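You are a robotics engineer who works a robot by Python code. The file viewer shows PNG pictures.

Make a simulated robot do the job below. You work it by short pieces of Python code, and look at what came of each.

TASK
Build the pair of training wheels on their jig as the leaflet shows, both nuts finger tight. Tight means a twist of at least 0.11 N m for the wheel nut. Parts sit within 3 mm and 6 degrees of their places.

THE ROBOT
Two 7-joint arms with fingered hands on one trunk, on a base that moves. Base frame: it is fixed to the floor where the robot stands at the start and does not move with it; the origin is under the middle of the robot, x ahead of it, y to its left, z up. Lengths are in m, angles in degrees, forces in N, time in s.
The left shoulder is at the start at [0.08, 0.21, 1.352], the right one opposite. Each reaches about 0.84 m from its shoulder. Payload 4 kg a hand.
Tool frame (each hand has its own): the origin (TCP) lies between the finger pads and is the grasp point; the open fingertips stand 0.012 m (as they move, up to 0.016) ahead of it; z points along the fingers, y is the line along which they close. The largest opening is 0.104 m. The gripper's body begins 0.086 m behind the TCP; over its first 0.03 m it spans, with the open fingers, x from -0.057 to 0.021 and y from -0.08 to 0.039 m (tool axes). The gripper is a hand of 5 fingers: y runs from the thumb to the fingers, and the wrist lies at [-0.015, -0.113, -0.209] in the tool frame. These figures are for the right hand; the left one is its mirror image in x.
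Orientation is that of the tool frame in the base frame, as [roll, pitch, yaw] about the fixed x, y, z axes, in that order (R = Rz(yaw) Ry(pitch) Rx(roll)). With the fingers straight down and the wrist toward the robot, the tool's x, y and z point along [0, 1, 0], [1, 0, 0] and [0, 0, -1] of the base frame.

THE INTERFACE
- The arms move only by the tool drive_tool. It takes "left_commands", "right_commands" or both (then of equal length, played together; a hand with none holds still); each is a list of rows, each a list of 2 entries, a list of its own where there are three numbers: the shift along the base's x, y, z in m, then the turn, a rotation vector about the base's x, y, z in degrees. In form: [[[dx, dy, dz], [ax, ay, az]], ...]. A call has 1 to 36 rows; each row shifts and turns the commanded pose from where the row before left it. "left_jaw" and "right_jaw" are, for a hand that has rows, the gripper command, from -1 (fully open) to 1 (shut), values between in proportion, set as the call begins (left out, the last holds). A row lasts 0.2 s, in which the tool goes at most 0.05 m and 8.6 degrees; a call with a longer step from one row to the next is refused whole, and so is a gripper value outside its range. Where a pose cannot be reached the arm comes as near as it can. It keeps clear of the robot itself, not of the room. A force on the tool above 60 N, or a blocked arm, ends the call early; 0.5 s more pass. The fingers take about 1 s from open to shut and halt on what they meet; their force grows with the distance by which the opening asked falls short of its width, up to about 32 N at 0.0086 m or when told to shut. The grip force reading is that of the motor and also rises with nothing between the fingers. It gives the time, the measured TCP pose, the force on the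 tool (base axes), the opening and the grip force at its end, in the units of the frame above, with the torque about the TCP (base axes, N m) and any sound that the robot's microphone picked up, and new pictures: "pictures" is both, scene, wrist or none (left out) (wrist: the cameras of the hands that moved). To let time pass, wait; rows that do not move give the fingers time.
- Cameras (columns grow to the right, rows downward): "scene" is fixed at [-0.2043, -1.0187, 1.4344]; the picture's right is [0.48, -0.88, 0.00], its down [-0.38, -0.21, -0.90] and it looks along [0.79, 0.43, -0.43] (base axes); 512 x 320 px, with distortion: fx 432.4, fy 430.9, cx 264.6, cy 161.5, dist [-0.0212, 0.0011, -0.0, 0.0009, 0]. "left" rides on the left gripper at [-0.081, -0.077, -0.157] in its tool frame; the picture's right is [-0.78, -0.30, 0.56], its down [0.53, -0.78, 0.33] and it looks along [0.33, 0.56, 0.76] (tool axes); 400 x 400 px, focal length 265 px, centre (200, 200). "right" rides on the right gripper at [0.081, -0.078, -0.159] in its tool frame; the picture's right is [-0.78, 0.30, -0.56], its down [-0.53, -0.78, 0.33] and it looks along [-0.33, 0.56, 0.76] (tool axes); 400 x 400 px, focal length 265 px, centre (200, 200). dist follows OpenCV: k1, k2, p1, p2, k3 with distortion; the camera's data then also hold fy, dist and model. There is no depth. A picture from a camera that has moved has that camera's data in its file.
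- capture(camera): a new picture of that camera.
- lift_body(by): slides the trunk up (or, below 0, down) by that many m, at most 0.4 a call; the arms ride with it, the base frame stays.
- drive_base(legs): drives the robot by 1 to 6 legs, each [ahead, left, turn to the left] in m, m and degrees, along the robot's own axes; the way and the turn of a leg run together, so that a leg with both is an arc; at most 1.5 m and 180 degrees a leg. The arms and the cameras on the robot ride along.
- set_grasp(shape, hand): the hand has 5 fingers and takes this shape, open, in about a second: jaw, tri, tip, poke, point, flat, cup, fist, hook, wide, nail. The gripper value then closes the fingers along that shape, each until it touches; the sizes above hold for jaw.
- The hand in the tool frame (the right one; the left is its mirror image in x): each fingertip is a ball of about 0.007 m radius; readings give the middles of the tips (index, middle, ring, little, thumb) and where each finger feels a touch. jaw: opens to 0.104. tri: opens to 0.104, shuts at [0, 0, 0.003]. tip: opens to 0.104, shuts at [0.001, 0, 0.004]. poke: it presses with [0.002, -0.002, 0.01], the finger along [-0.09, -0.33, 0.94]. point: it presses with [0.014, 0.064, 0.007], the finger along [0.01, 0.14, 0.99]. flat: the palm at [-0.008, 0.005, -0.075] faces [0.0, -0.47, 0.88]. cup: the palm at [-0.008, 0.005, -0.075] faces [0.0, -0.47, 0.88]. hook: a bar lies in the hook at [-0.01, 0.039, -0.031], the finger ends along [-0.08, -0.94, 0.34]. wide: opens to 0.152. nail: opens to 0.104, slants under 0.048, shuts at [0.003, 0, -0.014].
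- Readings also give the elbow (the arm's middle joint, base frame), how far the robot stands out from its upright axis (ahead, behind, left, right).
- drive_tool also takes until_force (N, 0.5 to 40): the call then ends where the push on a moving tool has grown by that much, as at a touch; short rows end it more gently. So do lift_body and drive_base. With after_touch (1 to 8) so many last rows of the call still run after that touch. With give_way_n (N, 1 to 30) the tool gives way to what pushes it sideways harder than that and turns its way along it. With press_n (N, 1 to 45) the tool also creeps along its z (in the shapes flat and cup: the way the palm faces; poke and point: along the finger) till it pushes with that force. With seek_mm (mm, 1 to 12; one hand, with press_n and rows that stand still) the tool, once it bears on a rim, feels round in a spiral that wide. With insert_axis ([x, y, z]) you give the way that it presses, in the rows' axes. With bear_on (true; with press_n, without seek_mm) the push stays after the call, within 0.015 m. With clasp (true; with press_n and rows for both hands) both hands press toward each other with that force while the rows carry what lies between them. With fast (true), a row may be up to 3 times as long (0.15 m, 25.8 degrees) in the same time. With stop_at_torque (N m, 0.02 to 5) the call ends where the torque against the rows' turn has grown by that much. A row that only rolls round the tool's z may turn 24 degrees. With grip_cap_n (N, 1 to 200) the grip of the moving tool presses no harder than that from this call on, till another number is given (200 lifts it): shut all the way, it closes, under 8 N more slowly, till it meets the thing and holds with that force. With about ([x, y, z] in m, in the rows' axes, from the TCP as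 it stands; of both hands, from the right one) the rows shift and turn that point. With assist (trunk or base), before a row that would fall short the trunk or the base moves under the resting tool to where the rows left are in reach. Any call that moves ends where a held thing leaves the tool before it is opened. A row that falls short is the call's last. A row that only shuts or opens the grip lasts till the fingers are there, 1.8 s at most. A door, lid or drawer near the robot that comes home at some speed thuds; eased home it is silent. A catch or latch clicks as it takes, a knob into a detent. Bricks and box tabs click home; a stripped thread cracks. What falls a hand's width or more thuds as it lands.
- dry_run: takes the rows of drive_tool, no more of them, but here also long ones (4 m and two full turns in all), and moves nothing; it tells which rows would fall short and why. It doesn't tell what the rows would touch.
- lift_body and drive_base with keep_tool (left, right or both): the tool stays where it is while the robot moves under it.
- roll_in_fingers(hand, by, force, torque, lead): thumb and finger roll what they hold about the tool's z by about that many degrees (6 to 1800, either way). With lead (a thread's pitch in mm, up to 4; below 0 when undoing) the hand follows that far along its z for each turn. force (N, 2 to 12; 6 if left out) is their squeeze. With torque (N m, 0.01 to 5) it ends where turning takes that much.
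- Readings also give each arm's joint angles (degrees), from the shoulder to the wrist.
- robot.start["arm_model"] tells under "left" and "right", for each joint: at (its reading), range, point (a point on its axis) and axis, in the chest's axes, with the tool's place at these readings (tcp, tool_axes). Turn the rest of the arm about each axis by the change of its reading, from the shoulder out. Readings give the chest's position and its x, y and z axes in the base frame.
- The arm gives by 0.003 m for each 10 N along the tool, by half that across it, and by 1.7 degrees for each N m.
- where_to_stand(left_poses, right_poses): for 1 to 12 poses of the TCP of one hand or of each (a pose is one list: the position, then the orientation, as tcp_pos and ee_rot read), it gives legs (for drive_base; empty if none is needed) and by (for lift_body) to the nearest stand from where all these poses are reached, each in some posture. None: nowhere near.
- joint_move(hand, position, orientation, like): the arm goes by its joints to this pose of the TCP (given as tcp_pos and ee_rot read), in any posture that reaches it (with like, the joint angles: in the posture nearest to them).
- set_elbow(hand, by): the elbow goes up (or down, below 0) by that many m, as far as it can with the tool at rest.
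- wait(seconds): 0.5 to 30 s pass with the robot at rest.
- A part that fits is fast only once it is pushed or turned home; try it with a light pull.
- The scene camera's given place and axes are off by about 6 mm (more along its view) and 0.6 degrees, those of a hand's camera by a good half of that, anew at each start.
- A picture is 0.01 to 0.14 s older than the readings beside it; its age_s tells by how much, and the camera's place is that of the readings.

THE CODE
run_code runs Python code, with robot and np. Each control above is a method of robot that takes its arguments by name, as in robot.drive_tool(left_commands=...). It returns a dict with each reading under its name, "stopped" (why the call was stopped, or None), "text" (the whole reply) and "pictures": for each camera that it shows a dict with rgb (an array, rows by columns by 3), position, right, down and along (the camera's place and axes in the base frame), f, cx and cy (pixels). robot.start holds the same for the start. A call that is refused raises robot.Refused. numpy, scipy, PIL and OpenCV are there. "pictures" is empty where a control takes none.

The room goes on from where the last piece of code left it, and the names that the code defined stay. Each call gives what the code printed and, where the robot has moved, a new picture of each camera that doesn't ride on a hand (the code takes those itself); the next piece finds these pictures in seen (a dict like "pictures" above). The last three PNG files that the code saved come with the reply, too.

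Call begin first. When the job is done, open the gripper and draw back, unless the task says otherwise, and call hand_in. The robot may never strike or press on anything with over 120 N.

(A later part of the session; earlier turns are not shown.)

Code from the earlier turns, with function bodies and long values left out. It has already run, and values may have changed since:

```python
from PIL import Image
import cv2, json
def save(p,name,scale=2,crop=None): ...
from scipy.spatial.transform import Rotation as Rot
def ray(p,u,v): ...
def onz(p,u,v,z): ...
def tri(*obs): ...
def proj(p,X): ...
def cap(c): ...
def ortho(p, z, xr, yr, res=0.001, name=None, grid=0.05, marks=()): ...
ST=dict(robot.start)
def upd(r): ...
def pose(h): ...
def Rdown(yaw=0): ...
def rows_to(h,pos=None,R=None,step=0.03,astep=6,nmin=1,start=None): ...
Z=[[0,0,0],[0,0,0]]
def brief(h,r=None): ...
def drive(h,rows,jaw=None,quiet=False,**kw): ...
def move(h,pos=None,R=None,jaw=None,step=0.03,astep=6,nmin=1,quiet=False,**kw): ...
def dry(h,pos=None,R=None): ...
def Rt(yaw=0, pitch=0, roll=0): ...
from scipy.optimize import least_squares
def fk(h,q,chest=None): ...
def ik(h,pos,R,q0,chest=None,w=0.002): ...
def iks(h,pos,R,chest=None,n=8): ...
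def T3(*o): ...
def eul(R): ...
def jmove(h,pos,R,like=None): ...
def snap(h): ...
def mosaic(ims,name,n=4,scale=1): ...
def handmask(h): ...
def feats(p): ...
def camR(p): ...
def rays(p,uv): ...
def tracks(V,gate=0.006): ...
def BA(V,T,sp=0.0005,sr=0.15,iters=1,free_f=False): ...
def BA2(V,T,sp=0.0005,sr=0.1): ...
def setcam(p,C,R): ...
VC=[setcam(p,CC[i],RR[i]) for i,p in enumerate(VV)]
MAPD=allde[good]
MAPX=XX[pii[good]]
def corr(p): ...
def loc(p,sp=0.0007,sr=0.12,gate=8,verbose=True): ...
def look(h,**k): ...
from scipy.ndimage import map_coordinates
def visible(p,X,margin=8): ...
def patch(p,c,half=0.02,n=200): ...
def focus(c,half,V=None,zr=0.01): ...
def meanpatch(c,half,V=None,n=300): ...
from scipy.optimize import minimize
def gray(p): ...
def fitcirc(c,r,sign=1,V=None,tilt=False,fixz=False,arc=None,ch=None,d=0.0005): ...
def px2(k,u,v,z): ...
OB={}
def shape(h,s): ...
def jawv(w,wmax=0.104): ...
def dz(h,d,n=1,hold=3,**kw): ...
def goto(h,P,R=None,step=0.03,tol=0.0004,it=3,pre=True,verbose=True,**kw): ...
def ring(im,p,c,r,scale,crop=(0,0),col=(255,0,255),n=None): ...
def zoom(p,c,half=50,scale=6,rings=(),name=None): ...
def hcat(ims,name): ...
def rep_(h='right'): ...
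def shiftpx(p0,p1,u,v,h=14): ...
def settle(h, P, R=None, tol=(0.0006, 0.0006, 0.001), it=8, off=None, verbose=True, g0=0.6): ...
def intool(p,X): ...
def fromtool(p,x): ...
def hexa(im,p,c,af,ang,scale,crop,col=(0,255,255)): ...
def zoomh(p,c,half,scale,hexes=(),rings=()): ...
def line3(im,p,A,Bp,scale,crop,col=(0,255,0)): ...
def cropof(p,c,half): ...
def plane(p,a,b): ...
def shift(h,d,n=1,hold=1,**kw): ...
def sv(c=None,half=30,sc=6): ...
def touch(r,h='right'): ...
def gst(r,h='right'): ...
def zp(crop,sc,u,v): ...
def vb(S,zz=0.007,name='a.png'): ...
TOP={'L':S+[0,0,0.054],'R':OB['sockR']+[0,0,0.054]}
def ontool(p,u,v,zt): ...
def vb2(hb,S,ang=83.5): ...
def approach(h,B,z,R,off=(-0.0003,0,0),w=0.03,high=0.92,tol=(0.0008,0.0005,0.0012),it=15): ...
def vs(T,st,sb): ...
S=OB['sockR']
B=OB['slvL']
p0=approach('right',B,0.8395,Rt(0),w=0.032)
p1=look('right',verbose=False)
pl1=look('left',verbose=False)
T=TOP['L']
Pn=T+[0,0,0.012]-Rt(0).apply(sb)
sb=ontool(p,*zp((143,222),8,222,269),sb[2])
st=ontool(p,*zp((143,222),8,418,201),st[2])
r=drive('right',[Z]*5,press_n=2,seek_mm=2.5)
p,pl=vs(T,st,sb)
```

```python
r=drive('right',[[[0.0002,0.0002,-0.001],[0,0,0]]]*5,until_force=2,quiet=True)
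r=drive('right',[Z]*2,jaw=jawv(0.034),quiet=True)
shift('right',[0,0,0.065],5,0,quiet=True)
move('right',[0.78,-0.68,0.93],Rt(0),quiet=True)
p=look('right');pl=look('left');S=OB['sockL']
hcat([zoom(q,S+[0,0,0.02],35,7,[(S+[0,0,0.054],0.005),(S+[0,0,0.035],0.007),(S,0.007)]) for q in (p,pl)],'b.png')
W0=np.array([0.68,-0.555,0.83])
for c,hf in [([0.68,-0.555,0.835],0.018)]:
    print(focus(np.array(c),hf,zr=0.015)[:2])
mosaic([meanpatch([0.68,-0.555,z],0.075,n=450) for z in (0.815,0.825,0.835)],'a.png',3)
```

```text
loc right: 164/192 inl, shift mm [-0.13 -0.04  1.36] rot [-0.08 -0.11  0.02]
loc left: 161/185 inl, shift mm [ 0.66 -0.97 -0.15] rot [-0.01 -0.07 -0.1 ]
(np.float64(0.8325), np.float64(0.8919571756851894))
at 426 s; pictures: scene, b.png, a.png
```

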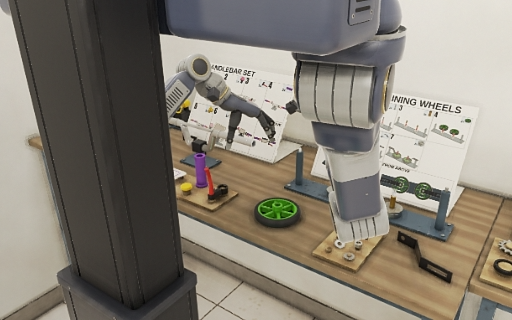

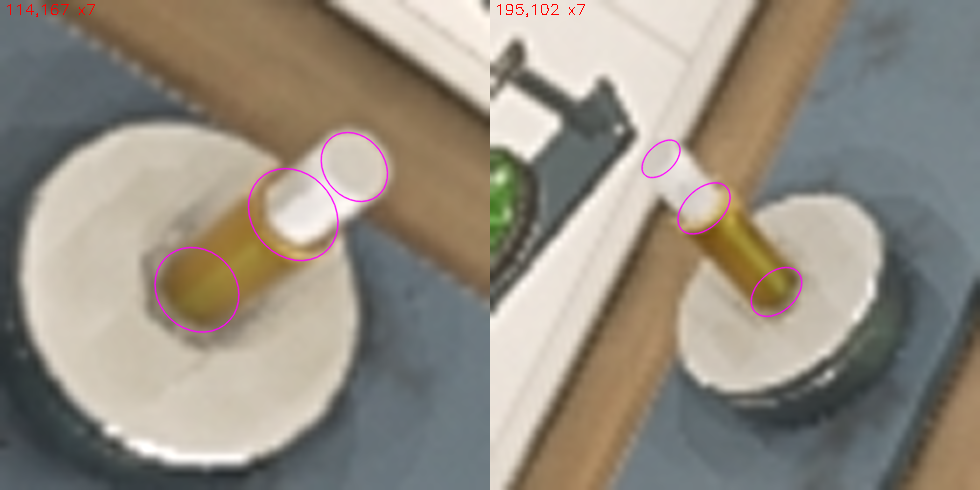

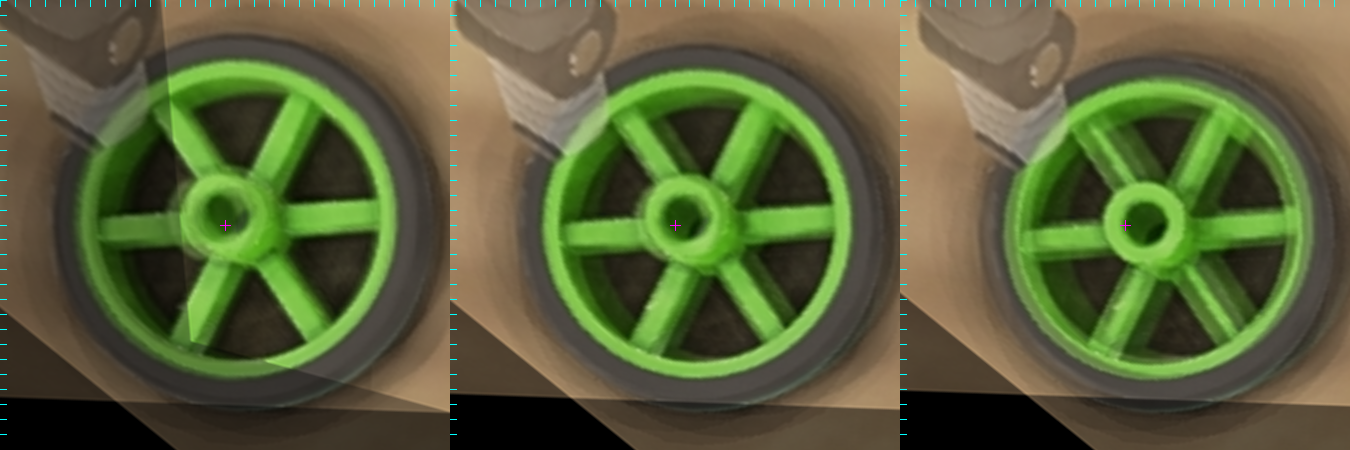

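```python
move('right',[0.84,-0.86,0.97],Rt(0,15),quiet=True)
pq=look('right');save(pq,'b.png',3)
move('right',[0.72,-0.70,0.95],Rt(0),quiet=True)
V=[look('left')]
move('left',[0.66,-0.36,1.02],Rt(-30,0),quiet=True);V.append(look('left'))
shape('right','tri');drive('right',[Z],jaw=jawv(0.05),quiet=True)
for P,y in [([0.68,-0.62,0.93],0),([0.66,-0.60,0.91],20),([0.70,-0.60,0.92],35),([0.64,-0.58,0.90],0)]:
    move('right',P,Rt(y),quiet=True);V.append(look('right'))
V+= [q for q in VC if visible(q,[0.68,-0.56,0.835],20)]
hub=fitcirc([0.680,-0.561,0.835],0.0073,-1,V=V,ch=(0,1,0))
hub2=fitcirc(hub,0.013,1,V=V,ch=(0,1,0),fixz=True)
rim=fitcirc([hub[0],hub[1],0.823],0.051,1,V=V,ch=(0,1,0),tilt=True)
hcat([zoom(q,hub,40,4,[(hub,0.0073),(hub,0.013)]) for q in V[1:6]],'a.png')
```

```text
loc right: 277/334 inl, shift mm [0.33 0.08 0.23] rot [ 0.03 -0.09 -0.12]
loc left: 221/252 inl, shift mm [ 0.48 -0.64 -0.19] rot [-0.03 -0.06 -0.08]
loc left: 110/131 inl, shift mm [ 0.06 -0.29 -0.03] rot [-0.06  0.   -0.06]
loc right: 178/204 inl, shift mm [-0.65  0.05  0.2 ] rot [-0.08  0.01 -0.01]
loc right: 100/124 inl, shift mm [-0.22 -0.34  0.01] rot [ 0.03 -0.08  0.01]
loc right: 47/56 inl, shift mm [-0.47  0.26 -0.08] rot [-0.11  0.14  0.07]
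loc right: 125/154 inl, shift mm [-0.56  0.21  0.36] rot [ 0.01 -0.02 -0.04]
circle [ 0.6806 -0.5613  0.8338] dia 14.8 score 0.64 8 
circle [ 0.6809 -0.5614  0.8338] dia 27.3 score 0.51 8 
circle [ 0.6809 -0.5613  0.8217] dia 103.6 score 0.70 8 ('normal', array([-0.0002,  0.0025,  1.    ]))
at 441 s; pictures: scene, b.png, a.png
```

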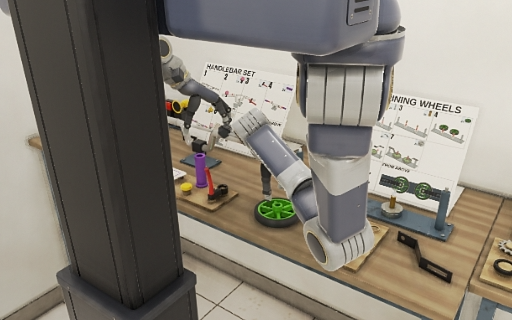

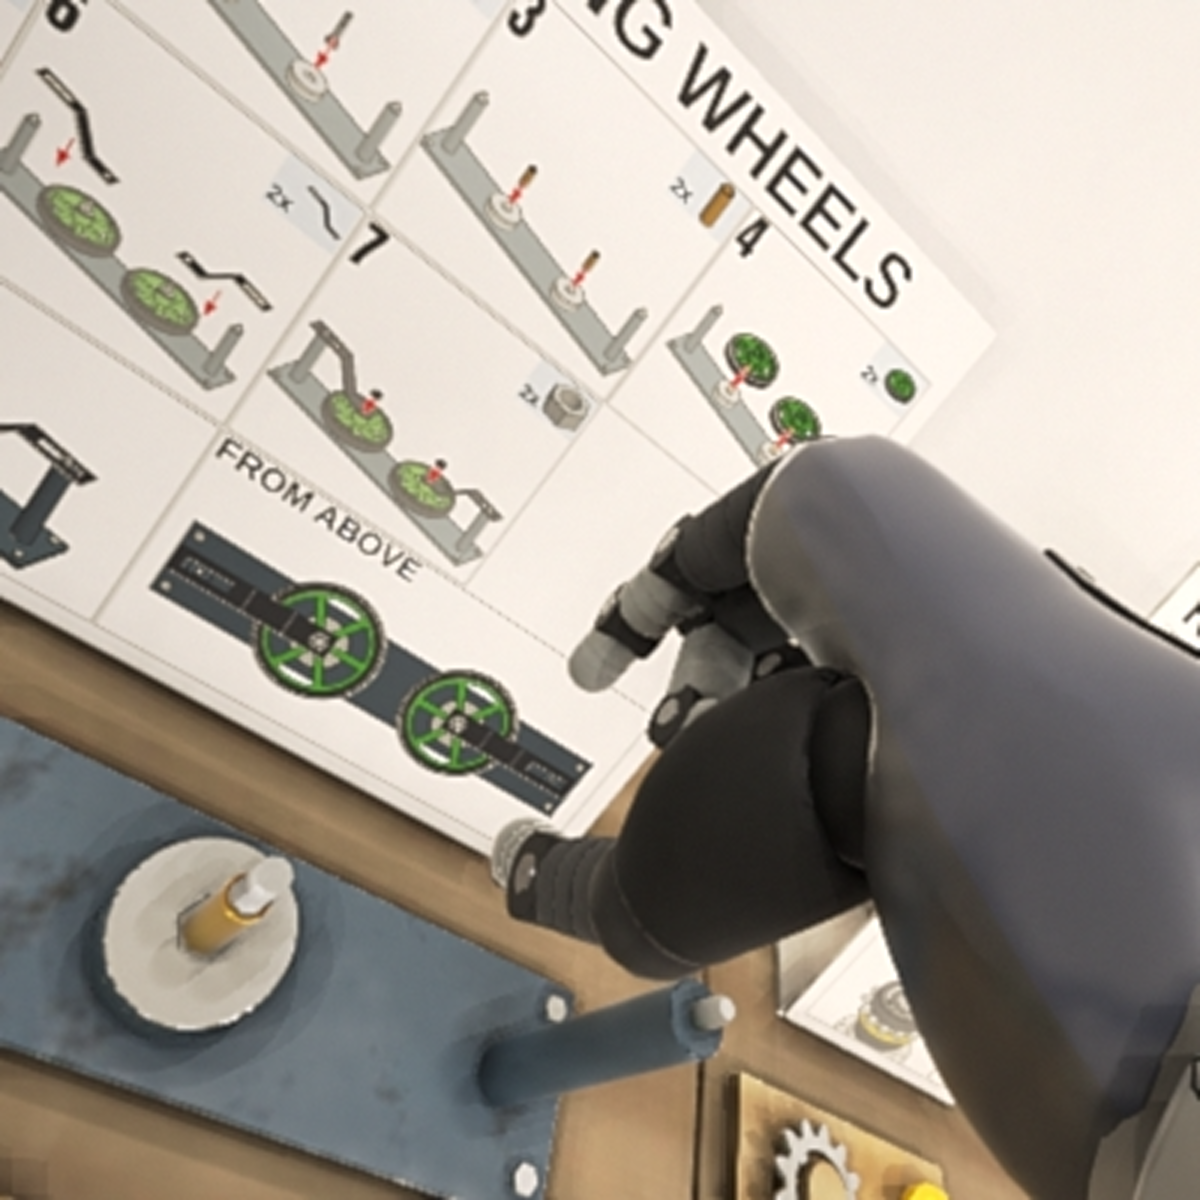

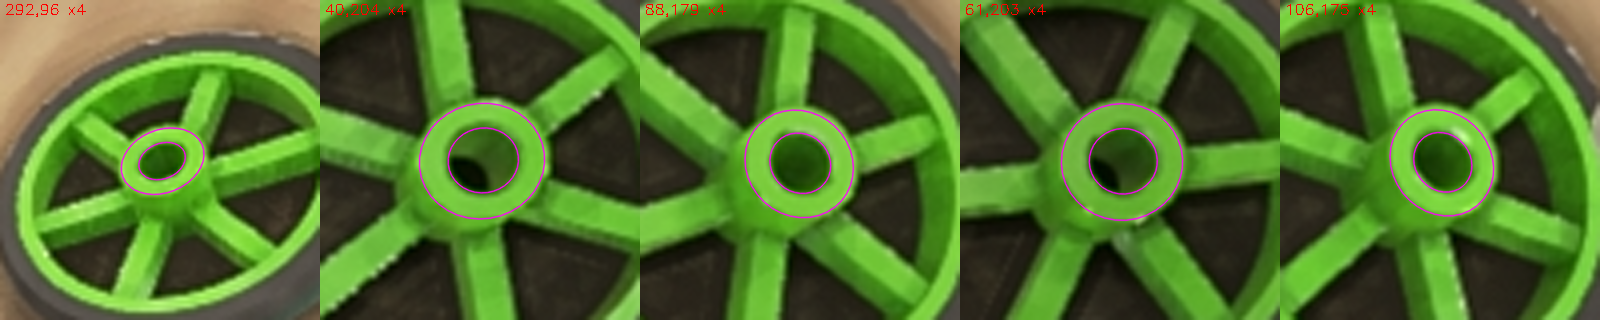

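```python
HUB=np.array([0.6808,-0.5613,0.8338])
p0=approach('right',HUB,0.8305,Rt(5),off=(-0.0003,0.0008,0),w=0.046,high=0.90,tol=(0.001,0.001,0.001),it=8)
r=drive('right',[Z]*3,jaw=1,grip_cap_n=7,quiet=True);gst(r)
r=drive('right',[Z]*2,jaw=1,grip_cap_n=16,quiet=True);gst(r)
p1=look('right',verbose=False);ht=intool(p1,HUB);print(ht)
r=drive('right',[[[0,0,0.003],[0,0,0]]]*4+[Z]*3,quiet=True);gst(r);print(ST['right_fingertips'])
p=look('right');pl=look('left');H=fromtool(p,ht)
hcat([zoom(p1,HUB,80,3,[(HUB,0.0074),(HUB-[0,0,0.012],0.0518)]),zoom(p,H,80,3,[(H,0.0074),(H-[0,0,0.012],0.0518)]),zoom(pl,H,80,3,[(H,0.0074),(H-[0,0,0.012],0.0518)])],'a.png')
```

```text
settle right [ 0.681  -0.5612  0.8315] [ 0.  -0.   0.1] loc [[-1.0, 0.5, -1.0], [-1.0, 0.3, -1.0]]
  t 446.3 open 0.0209 grip 7.3 tips [0.0091, 0.0136, 0.004] [0.0003, -0.0203, 0.0034] ['right_touch: [[0.0069, 0.0101, 0.0036], [-0.0045, 0.0107, 0.004], -, -, [-0.0008, -0.014, 0.0028]]'] ['right_mean force: [0.13, -0.1, 0.28]']
  t 447.1 open 0.0174 grip 16.1 tips [0.0091, 0.0136, 0.004] [-0.0004, -0.0194, 0.0028] ['right_touch: [[0.0063, 0.01, 0.0047], [-0.0052, 0.0113, 0.0037], -, -, [-0.0008, -0.0134, 0.0029]]'] ['right_mean force: [-0.15, 0.13, 0.2]']
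[ 0.     -0.0004 -0.0023]
  t 448.8 open 0.0174 grip 16.2 tips [0.0091, 0.0136, 0.004] [-0.0004, -0.0194, 0.0028] ['right_touch: [[0.007, 0.0095, 0.0037], [-0.0059, 0.0108, 0.0045], -, -, [-0.0011, -0.0137, 0.003]]'] ['right_mean force: [0.08, 0.35, -1.07]']
[[0.0091, 0.0136, 0.004], [-0.0088, 0.0146, 0.0041], [-0.0255, -0.0037, -0.0666], [-0.0368, -0.006, -0.07], [-0.0004, -0.0194, 0.0028]]
loc right: 83/113 inl, shift mm [ 0.49 -0.97 -0.15] rot [ 0.07 -0.01 -0.02]
loc left: 99/119 inl, shift mm [ 0.21 -0.53 -0.09] rot [-0.05  0.01 -0.06]
at 449 s; pictures: scene, a.png
```

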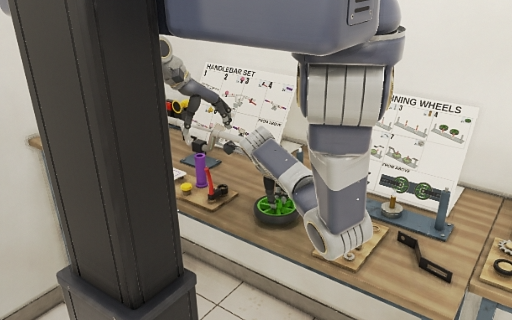

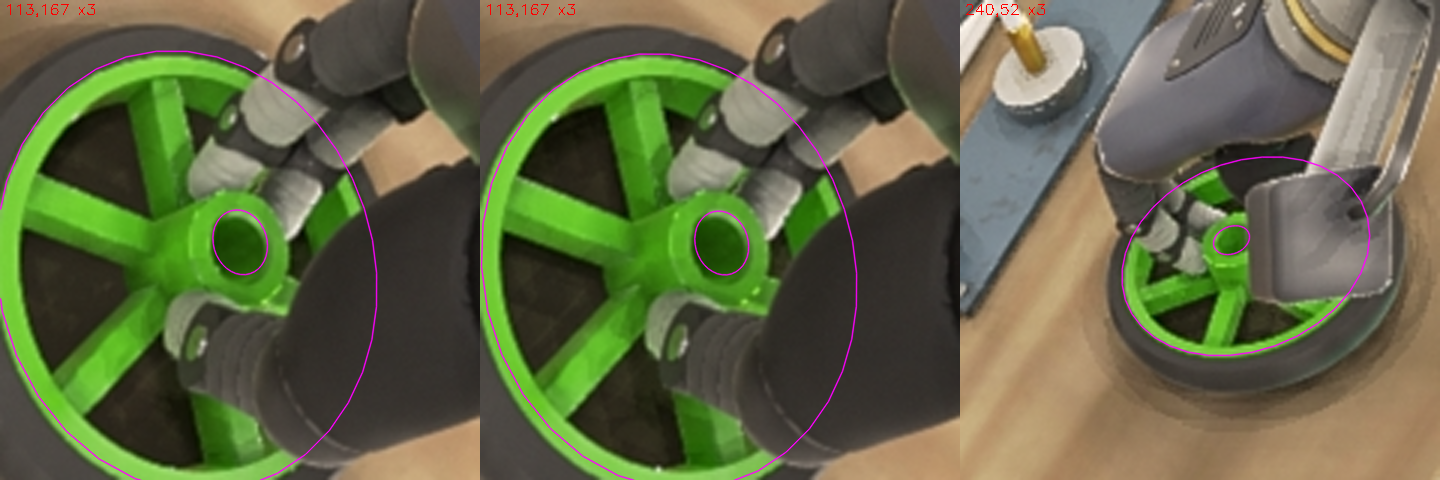

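```python
T=TOP['R'];Rw=Rt(-4.7)
move('right',[0.681,-0.565,0.935],None,quiet=True)
r=move('right',T+[0,0,0.012+0.034]-Rw.apply(ht),Rw,quiet=True);gst(r)
move('left',[0.68,-0.58,0.99],Rt(-35,5),quiet=True)
p=look('right');pl=look('left');H=fromtool(p,ht)
def fit_single(p,c,r,sign,ch,free=(1,1,0,0,0),arc=(0,2*np.pi),d=0.0006,V=None):
    th=np.linspace(*arc,72,endpoint=False);U=np.c_[np.cos(th),np.sin(th),0*th];V=V or [p]
    G=[cv2.GaussianBlur(q['rgb'].astype(np.float32)@np.array(ch,np.float32),(0,0),0.6) for q in V];fr=np.array(free,bool)
    def un(x):
        y=np.zeros(5);y[fr]=x;return np.array(c)+y[:3]/1000,Rot.from_rotvec([y[3],y[4],0],degrees=True)
    def cost(x):
        C,Rr=un(x);Uu=Rr.apply(U);s=0
        for q,g in zip(V,G):
            a=proj(q,C+(r-d)*Uu);b=proj(q,C+(r+d)*Uu)
            s+=np.mean(np.clip(np.tanh(sign*(map_coordinates(g,a.T[::-1],order=1)-map_coordinates(g,b.T[::-1],order=1))/60),0,1))
        return -s/len(V)
    n=fr.sum();best=None
    for k in range(4):
        x0=np.random.RandomState(k).randn(n)*(k>0)*1.2
        s=minimize(cost,x0,method='Nelder-Mead',options=dict(initial_simplex=x0+np.vstack([np.zeros(n),np.eye(n)*0.8]),xatol=0.02,fatol=1e-4))
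        if best is None or s.fun<best.fun: best=s
    C,Rr=un(best.x);return C,Rr,-best.fun
def wheelpose(p,H,pl=None):
    C,Rr,s=fit_single(p,H-[0,0,0.012],0.0516,1,(-0.5,1,-0.5),free=(1,1,1,1,1),V=[p]+([pl] if pl else []))
    n=Rr.apply([0,0,1]);top=C+0.0121*n
    C2,_,s2=fit_single(p,top,0.0074,-1,(0,1,0))
    print('rim',C,'tilt',Rr.as_rotvec(degrees=True),round(s,2),'hubtop',top,'bore fit',C2,round(s2,2))
    return top,n,Rr
top,n,Rr=wheelpose(p,H,pl);print(intool(p,top),intool(p,top-0.034*n),top-0.034*n-T)
hcat([zoom(q,top,80,4,[(top,0.0074),(top-0.012*n,0.0516,(255,0,255),Rr),(T,0.005,(0,255,255))]) for q in (p,pl)],'a.png')
```

```text
t 453.5 open 0.0173 grip 16.4 tips [0.0091, 0.0136, 0.004] [0.0015, -0.0189, 0.0035] ['right_touch: [[0.0066, 0.0109, 0.0038], [-0.006, 0.0119, 0.0039], -, -, [0.0003, -0.0147, 0.003]]'] []
loc right: 195/238 inl, shift mm [-0.24  0.68 -0.34] rot [0.11 0.   0.04]
loc left: 200/222 inl, shift mm [-0.26 -0.4  -0.07] rot [ 0.02  0.02 -0.1 ]
rim [ 0.8248 -0.8285  0.9143] tilt [0.0007 0.2712 0.    ] 0.33 hubtop [ 0.8249 -0.8285  0.9264] bore fit [ 0.8246 -0.8285  0.9264] 0.55
[-0.0008 -0.0009 -0.0022] [-0.001  -0.001   0.0318] [-0.0015  0.0001  0.0121]
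at 456 s; pictures: scene, a.png
```

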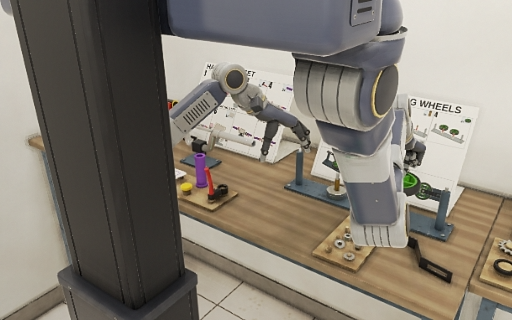

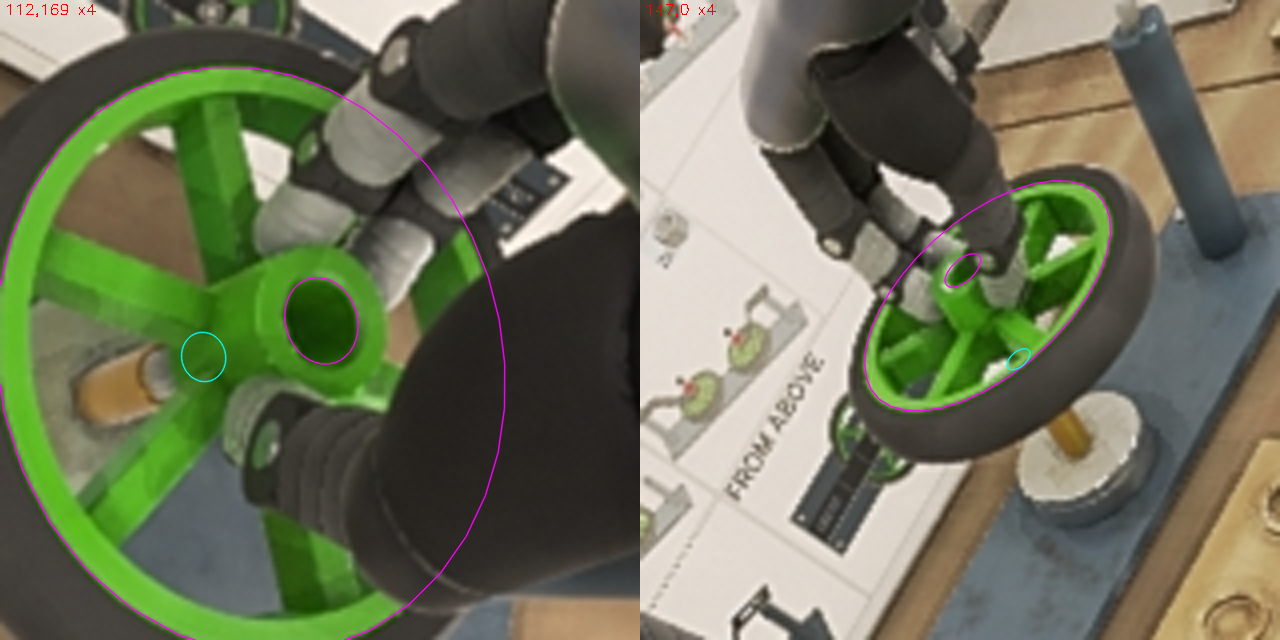

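```python
wb=intool(p,top-0.034*n);ht=intool(p,top)
p=settle('right',T+[0,0,0.004],None,off=wb,tol=(0.0008,0.0008,0.0015),it=5)
r=drive('right',[[[0,0,-0.002],[0,0,0]]]*10,until_force=3);gst(r)
p=look('right');print(fromtool(p,wb)-T)
```

```text
settle right [ 0.827  -0.8267  0.9167] [0. 0. 0.] loc [[1.5, -0.1, -8.0], [0.3, 1.7, 1.4], [1.3, 1.1, -0.5], [1.4, 1.2, -0.7], [-0.2, -0.9, 1.2], [0.4, -1.2, -0.5]]
right t=461.7 pos [ 0.8259 -0.8265  0.897 ] rot [180.0, -0.3, 78.8] F [0.2, 0.1, -2.2] M [-0.03, -0.01, -0.01] open 0.0173 grip 15.8
   > right_touch: [[0.0075, 0.0102, 0.0046], [-0.0059, 0.0109, 0.0045], -, -, [-0.0004, -0.0143, 0.0024]]
   > right joints allow a turn about the tool's z of: [90.0, -100.0]
  t 461.7 open 0.0173 grip 15.8 tips [0.0091, 0.0136, 0.004] [-0.0006, -0.0194, 0.0039] ['right_touch: [[0.0075, 0.0102, 0.0046], [-0.0059, 0.0109, 0.0045], -, -, [-0.0004, -0.0143, 0.0024]]'] []
loc right: 171/206 inl, shift mm [ 0.04 -0.85 -0.16] rot [ 0.05 -0.06  0.01]
[-0.0013  0.0007 -0.0154]
at 462 s; pictures: scene
```

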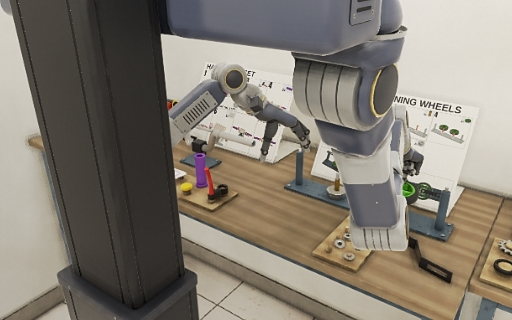

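```python
r=drive('right',[[[0.0007,-0.0004,-0.001],[0,0,0]],Z],quiet=True)
r=drive('right',[Z]*5,press_n=3,seek_mm=2.5);gst(r)
p=look('right');pl=look('left');print(fromtool(p,wb)-T);top=fromtool(p,ht)
hcat([zoom(q,top,80,4,[(top,0.0074),(top-[0,0,0.012],0.0516),(T,0.005,(0,255,255))]) for q in (p,pl)],'a.png')
```

```text
right t=485.2 pos [ 0.8284 -0.826   0.8572] rot [179.9, -0.3, 78.8] F [-0.4, -1.0, 0.9] M [-0.01, -0.01, 0.01] open 0.0166 grip 15.5
   > left_mean force: [-0.03, -0.01, 0.0]
   > right_mean force: [0.07, -0.03, 0.28]
   > right_touch: [[0.0057, 0.0102, 0.004], [-0.0065, 0.0109, 0.0034], -, -, [-0.0007, -0.0133, 0.0033]]
   > right joints allow a turn about the tool's z of: [80.0, -100.0]
   > the right tool went since the first touch: [0.0006, 0.0011, 0.0001]
  t 485.2 open 0.0166 grip 15.5 tips [0.008, 0.0134, 0.0039] [-0.0006, -0.0194, 0.0039] ['right_touch: [[0.0057, 0.0102, 0.004], [-0.0065, 0.0109, 0.0034], -, -, [-0.0007, -0.0133, 0.0033]]'] ['right_mean force: [0.07, -0.03, 0.28]']
loc right: 76/115 inl, shift mm [-0.03  0.09 -0.76] rot [ 0.05  0.06 -0.  ]
loc left: 226/247 inl, shift mm [-0.43 -0.09 -0.3 ] rot [-0.03 -0.01 -0.07]
[ 0.0008  0.0022 -0.0559]
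at 485 s; pictures: scene, a.png
```

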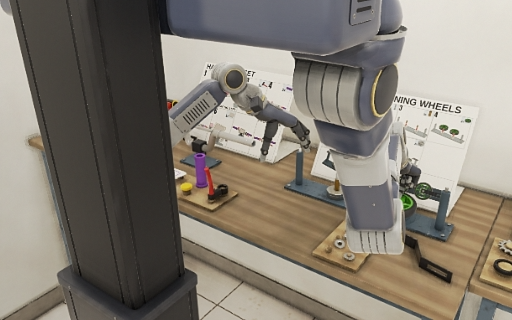

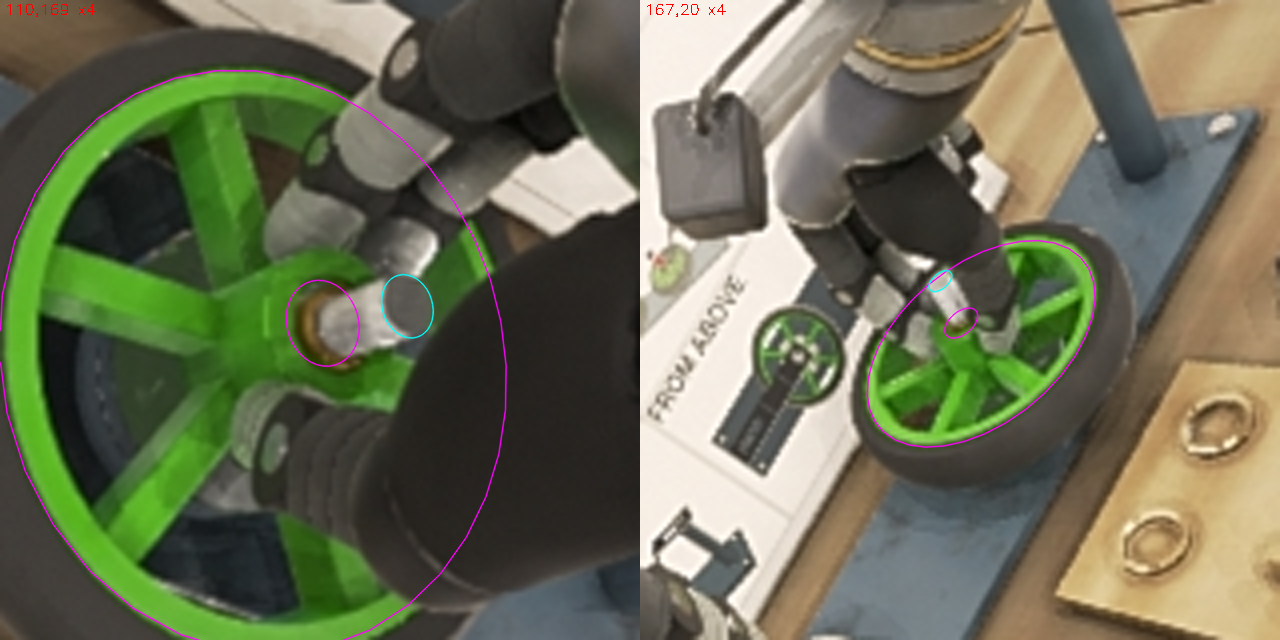

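```python
r=drive('right',[[[0,-0.001,0.0005],[0,0,0]],Z],quiet=True)
r=drive('right',[Z]*2,jaw=jawv(0.046),quiet=True)
shift('right',[0,0,0.07],5,0,quiet=True)
V=[look('left')]
for P,y in [([0.78,-0.84,0.95],0),([0.76,-0.80,0.95],-15),([0.80,-0.88,0.98],10)]:
    move('right',P,Rt(y),quiet=True);V.append(look('right'))
S=OB['sockR']
rim=fitcirc(S+[0,0,0.022],0.0518,1,V=V,ch=(-0.5,1,-0.5),tilt=True);print(rim-S)
ims=[]
for q in V[1:]:
    im=patch(q,S+[0,0,0.016],0.07,450);a=np.radians(-6.5);cv2.line(im,(int(225-220*np.cos(a)),int(225+220*np.sin(a))),(int(225+220*np.cos(a)),int(225-220*np.sin(a))),(255,0,255),1);ims.append(im)
hcat(ims,'a.png')
```

```text
loc left: 234/257 inl, shift mm [-0.52 -0.08 -0.34] rot [-0.03 -0.04 -0.07]
loc right: 273/313 inl, shift mm [0.31 0.89 0.92] rot [ 0.06 -0.17 -0.01]
loc right: 243/287 inl, shift mm [ 1.17 -0.69 -0.88] rot [ 0.07 -0.01  0.1 ]
loc right: 264/326 inl, shift mm [1.05 0.43 0.15] rot [ 0.07 -0.02  0.09]
circle [ 0.8264 -0.8269  0.8485] dia 103.7 score 0.40 4 ('normal', array([-0.0076,  0.0037,  1.    ]))
[0.0001 0.0017 0.0222]
at 492 s; pictures: scene, a.png
```

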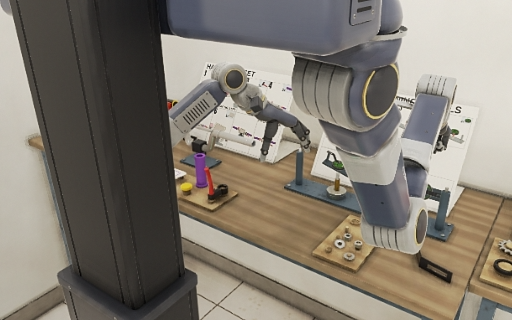

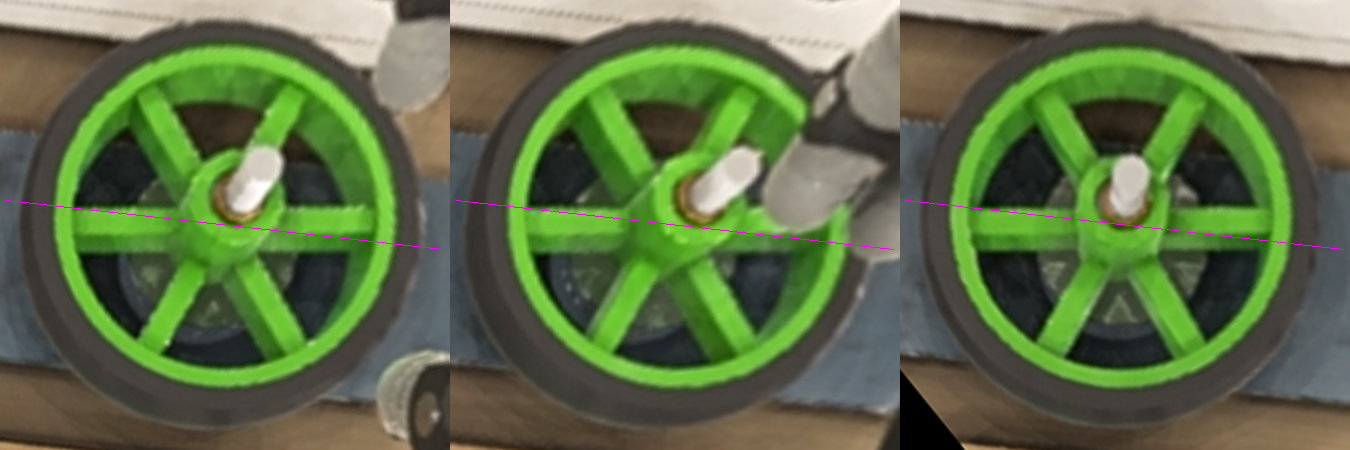

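```python
HOME=list(ST['robot x, y, heading']);print(HOME)
move('right',[0.66,-0.84,1.06],Rt(0),quiet=True)
move('left',[0.68,-0.46,1.06],Rt(0),quiet=True)
r=upd(robot.lift_body(by=0.06));brief('right');brief('left');print(ST['stands out'],ST['left_elbow'],ST['right_elbow'])
```

```text
[0.2382, -0.6297, -5.7]
right t=496.9 pos [ 0.6605 -0.8372  1.1189] rot [-179.9, 0.2, 83.5] F [0.2, -0.1, 0.3] M [0.02, -0.01, -0.01] open 0.0456 grip 0.1
left t=496.9 pos [ 0.6789 -0.4595  1.1201] rot [179.8, 0.2, 83.5] F [1.0, -0.4, 0.1] M [0.01, -0.05, -0.01] open 0.1036 grip 0.0
[0.508, 0.27, 0.398, 0.294] [0.4227, -0.3171, 1.0926] [0.3912, -0.8903, 1.0735]
at 497 s; pictures: scene
```

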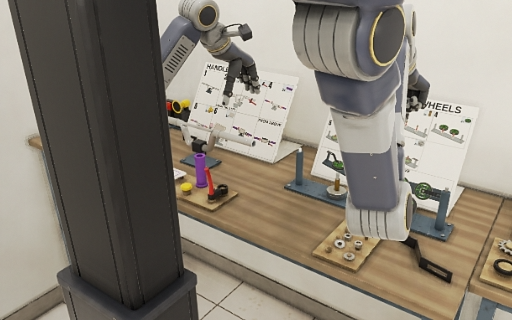

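```python
r=upd(robot.drive_base(legs=[[0,0.62,0]]));print(r['stopped'],ST['robot x, y, heading']);brief('right');brief('left')
pl=corr(snap('left'));p=corr(snap('right'));hcat([pl['rgb'],p['rgb']],'a.png');save(np.hstack([pl['rgb'],p['rgb']]),'a.png',2)
```

```text
None [0.2963, -0.0133, -5.3]
right t=501.1 pos [ 0.7221 -0.2149  1.1194] rot [-179.7, 0.3, 83.9] F [-0.5, -0.5, 0.0] M [-0.01, -0.03, 0.0] open 0.0456 grip 0.2
left t=501.1 pos [0.7379 0.1625 1.1212] rot [179.7, 0.1, 83.9] F [-0.3, -0.3, -0.3] M [-0.02, 0.04, 0.02] open 0.1036 grip 0.0
at 501 s; pictures: scene, a.png
```

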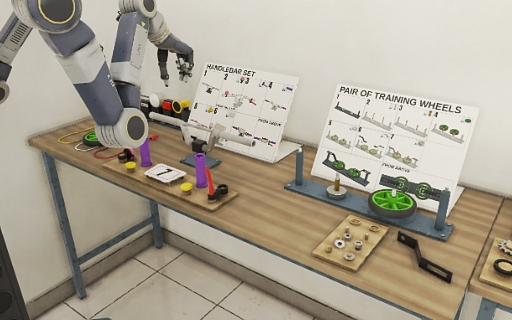

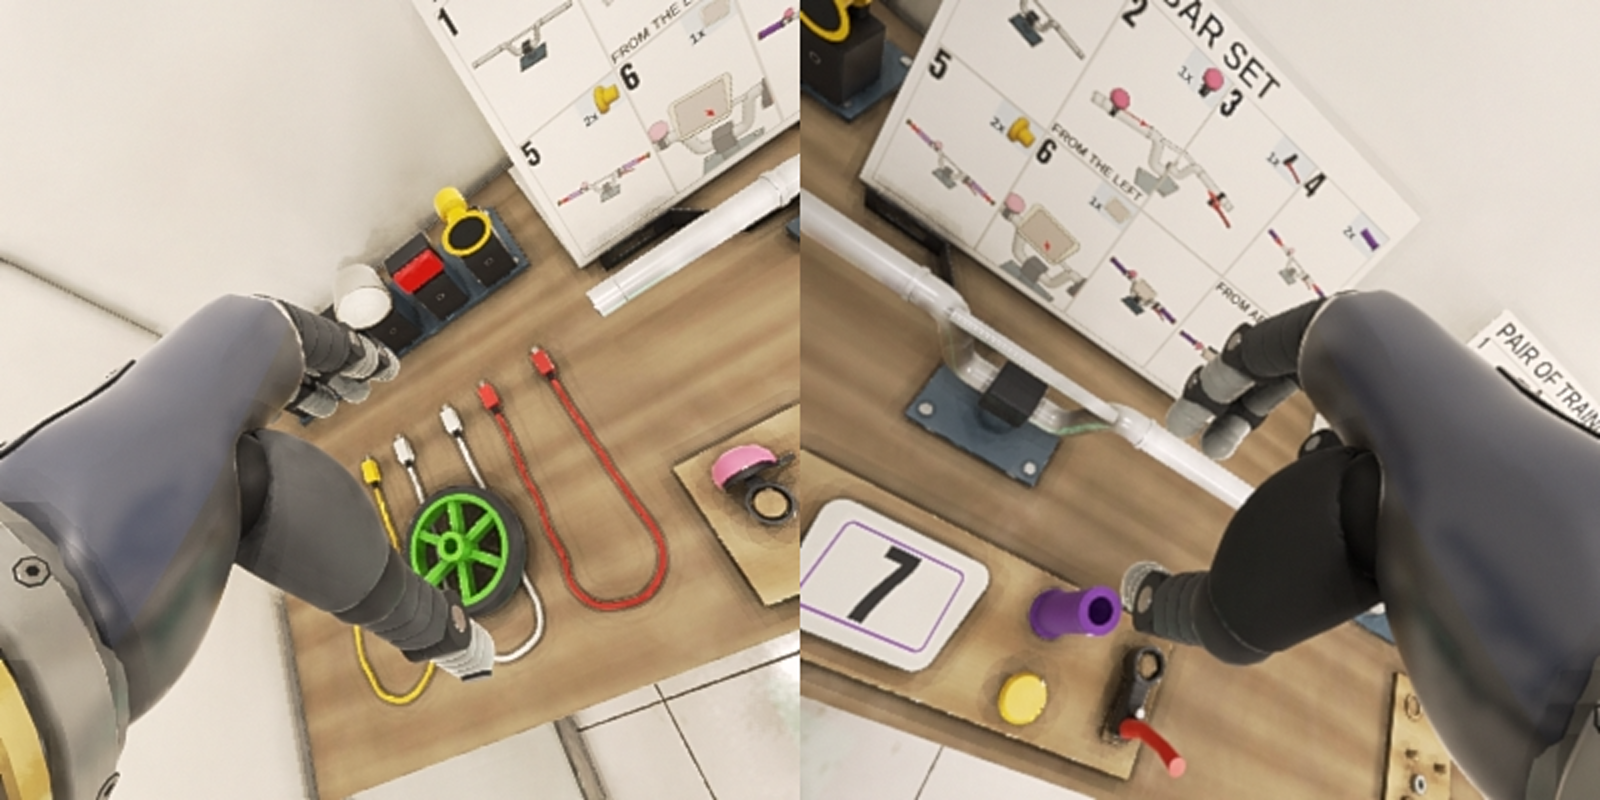

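```python
V2=[]
for P,y,pi in [([0.74,0.30,1.0],0,0),([0.76,0.25,0.97],-20,0),([0.78,0.32,0.95],-35,-10),([0.86,0.20,1.04],-40,-5),([0.90,0.14,1.06],-30,-10),([0.88,0.08,1.08],-10,-15)]:
    r=move('left',P,Rt(y,pi),quiet=True);upd(robot.wait(seconds=0.5));V2.append(snap('left'));print(np.round(pose('left')[0]-P,4))
move('left',[0.76,0.26,1.05],Rt(0),quiet=True)
for P,y,pi in [([0.80,-0.16,1.10],0,0),([0.88,-0.14,1.08],0,-10),([0.90,-0.10,1.07],20,-15),([0.92,-0.17,1.07],35,-10),([0.90,-0.06,1.07],0,-20),([0.86,-0.10,1.07],-15,-10)]:
    r=move('right',P,Rt(y,pi),quiet=True);upd(robot.wait(seconds=0.5));V2.append(snap('right'));print(np.round(pose('right')[0]-P,4))
mosaic(V2,'a.png')
```

```text
[ 0.0012 -0.0031 -0.0012]
[-0.0025  0.0032  0.0015]
[ 0.003   0.0002 -0.0028]
[-0.0006 -0.0016  0.0017]
[-0.0004  0.0014  0.0011]
[-0.0002 -0.0003 -0.0012]
[ 0.0001  0.0001 -0.0006]
[-0.001  -0.0013  0.002 ]
[ 0.0009 -0.002  -0.0026]
[-0.0012  0.      0.0003]
[0.0011 0.0006 0.001 ]
[0.0007 0.0006 0.0014]
at 527 s; pictures: scene, a.png
```

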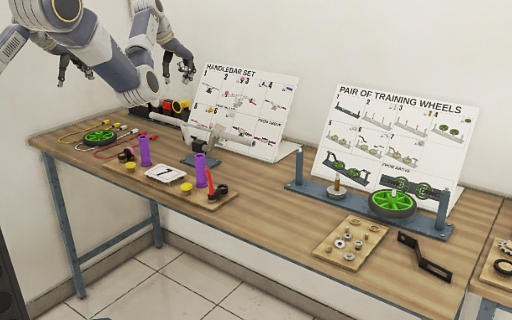

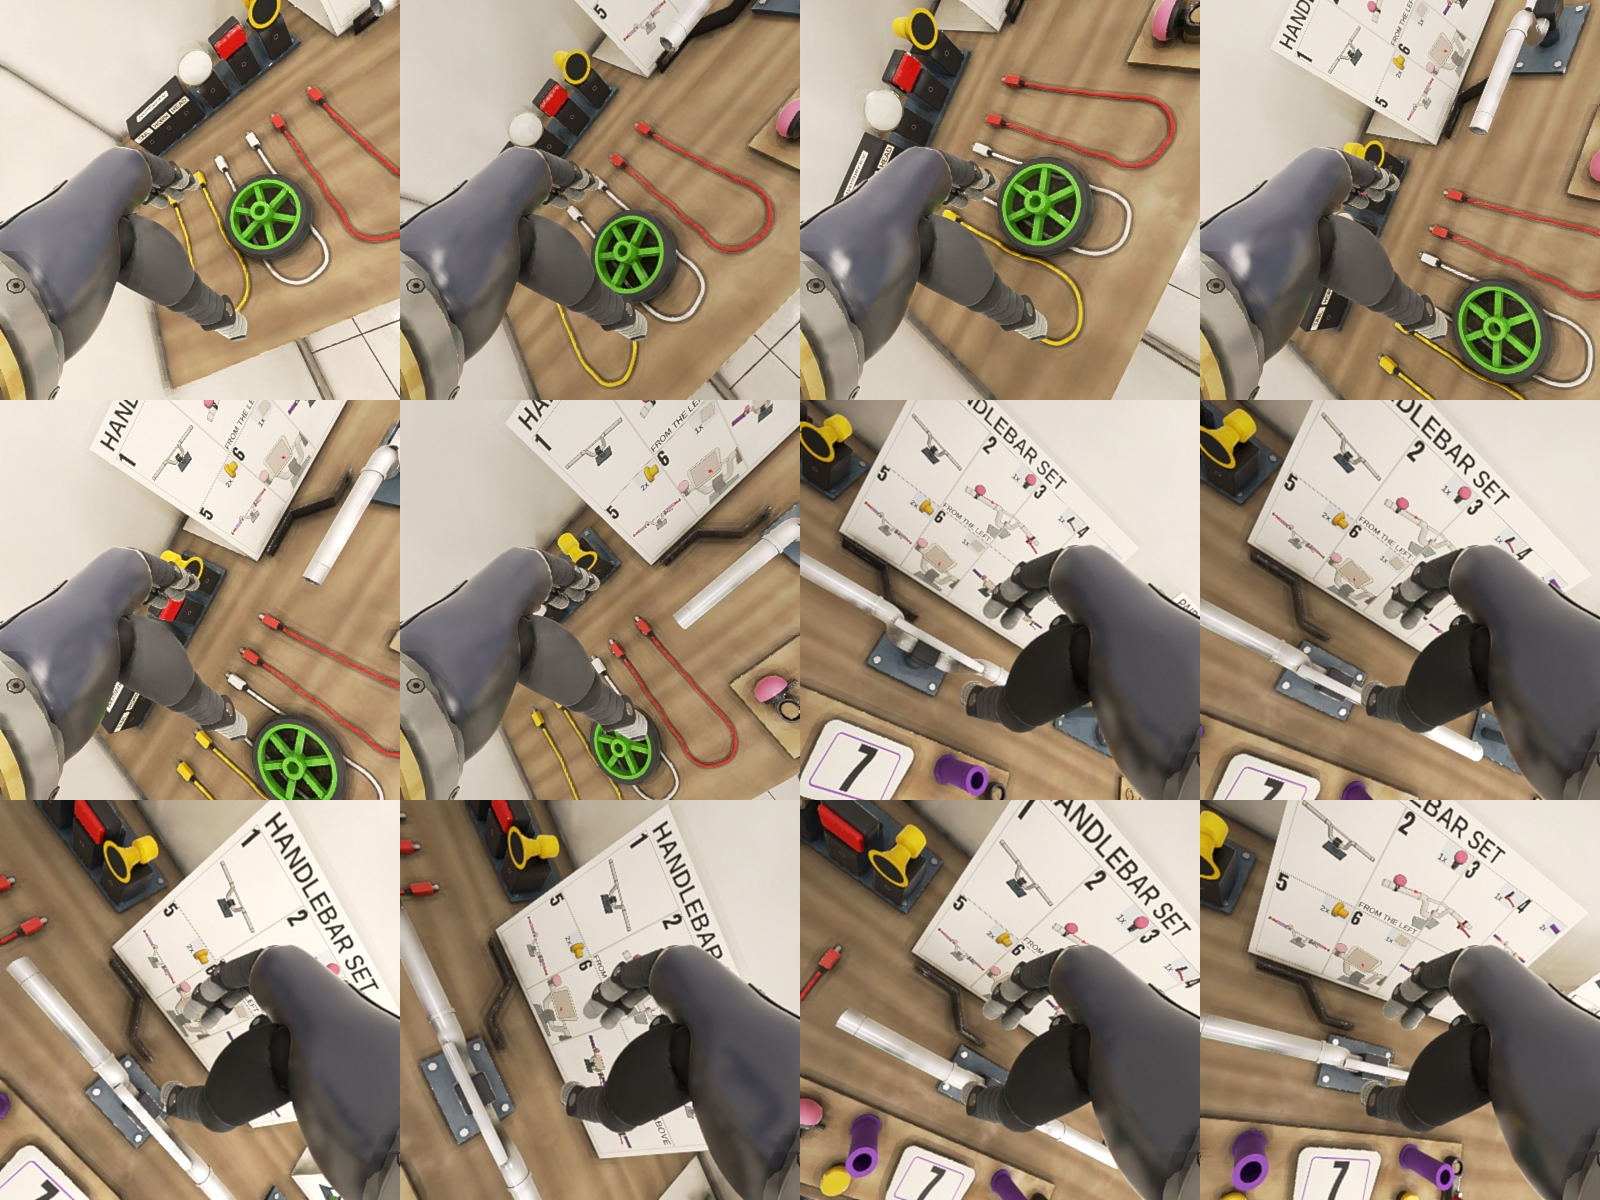

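```python
def BA3(V,T,sp=0.0006,sr=0.1):
    V=[corr(p) for p in V]
    ci=np.array([i for g in T for i,_ in g]);pi=np.array([n for n,g in enumerate(T) for _ in g]);uv=np.array([V[i]['kp'][k] for g in T for i,k in g])
    R0s=np.array([camR(p) for p in V]);C0=np.array([p['position'] for p in V]);n=len(V);f=V[0]['f']
    def cams(x):
        y=x.reshape(n,6);return C0+y[:,:3]/1000,Rot.from_rotvec(np.radians(y[:,3:])).as_matrix()@R0s
    W=np.ones(len(uv));c0=199.5
    import scipy.sparse as sp_
    Sm=sp_.csr_matrix((np.ones(len(pi)),(pi,np.arange(len(pi)))))
    def rep(x):
        C,Rs=cams(x)
        d=np.einsum('nij,nj->ni',Rs[ci],np.c_[(uv-c0)/f,np.ones(len(uv))]);d/=np.linalg.norm(d,axis=1,keepdims=True)
        M=(np.eye(3)-d[:,:,None]*d[:,None,:])*W[:,None,None]
        A=(Sm@M.reshape(-1,9)).reshape(-1,3,3);b=Sm@np.einsum('nij,nj->ni',M,C[ci])
        X=np.linalg.solve(A+1e-12*np.eye(3),b[...,None])[...,0]
        q=np.einsum('nji,nj->ni',Rs[ci],X[pi]-C[ci]);return (q[:,:2]/q[:,2:]*f+c0-uv),X
    def res(x):
        y=x.reshape(n,6);return np.r_[(rep(x)[0]*np.sqrt(W)[:,None]).ravel()/0.4,(y[:,:3]/1000/sp).ravel(),(y[:,3:]/sr).ravel()]
    x=np.zeros(6*n)
    for it in range(4):
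        x=least_squares(res,x,max_nfev=5).x
        e=np.linalg.norm(rep(x)[0],axis=1);W=1/(1+(e/(2.0/(1+it)))**2)**2+1e-4
    print('median e',np.median(e));print(np.round(x.reshape(n,6),2))
    C,Rs=cams(x);X=rep(x)[1]
    de=np.array([V[i]['de'][k] for g in T for i,k in g]);cnt=np.bincount(pi,weights=(e<0.6));good=(e<0.6)&(cnt[pi]>=3)
    return [setcam(p,C[i],Rs[i]) for i,p in enumerate(V)],de[good],X[pi[good]]
for p in V2: feats(p)
T2=tracks([corr(p) for p in V2],0.004);print(len(T2))
VC2,MD2,MX2=BA3(V2,T2)
MAP1=(MAPD,MAPX);MAP2=(MD2,MX2);MAPD,MAPX=MAP2
hub=fitcirc([0.825,0.275,0.84],0.0073,-1,V=VC2,ch=(0,1,0))
im1=np.mean([ortho(p,0.825,(0.86,1.06),(-0.22,0.06),0.0004,grid=0) for p in [VC2[i] for i in (4,5,8,9,10,11)]],0).astype(np.uint8)
Image.fromarray(im1).save('a.png')
ortho(VC2[10],0.825,(0.86,1.06),(-0.22,0.06),0.0004,'b.png',grid=0.02)
mosaic([meanpatch([0.825,0.275,z],0.075,V=VC2,n=450) for z in (0.82,0.83,0.84)],'c.png',3)
```

```text
752
median e 0.1697882922343218
[[-0.27 -0.08  0.11 -0.04  0.01  0.03]
 [ 0.41 -0.49 -0.62 -0.03  0.13  0.05]
 [-0.1  -0.    0.17  0.04  0.02 -0.08]
 [-0.07  0.72 -0.14  0.02  0.03  0.  ]
 [ 0.26 -0.9   0.12 -0.   -0.06  0.01]
 [-0.42  0.88 -0.15  0.    0.04 -0.01]
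 [-0.28  0.17  0.53 -0.02 -0.07  0.03]
 [-0.3   0.31 -0.33  0.03  0.08 -0.04]
 [ 0.91 -0.19  0.63  0.01 -0.1   0.03]
 [-0.22 -0.04 -0.21  0.05 -0.02  0.01]
 [ 0.3   0.06 -0.26 -0.06 -0.04  0.02]
 [-0.22 -0.44  0.15  0.07 -0.   -0.03]]
circle [0.8228 0.2767 0.837 ] dia 6.1 score 0.22 5
at 527 s; pictures: a.png, b.png, c.png
```

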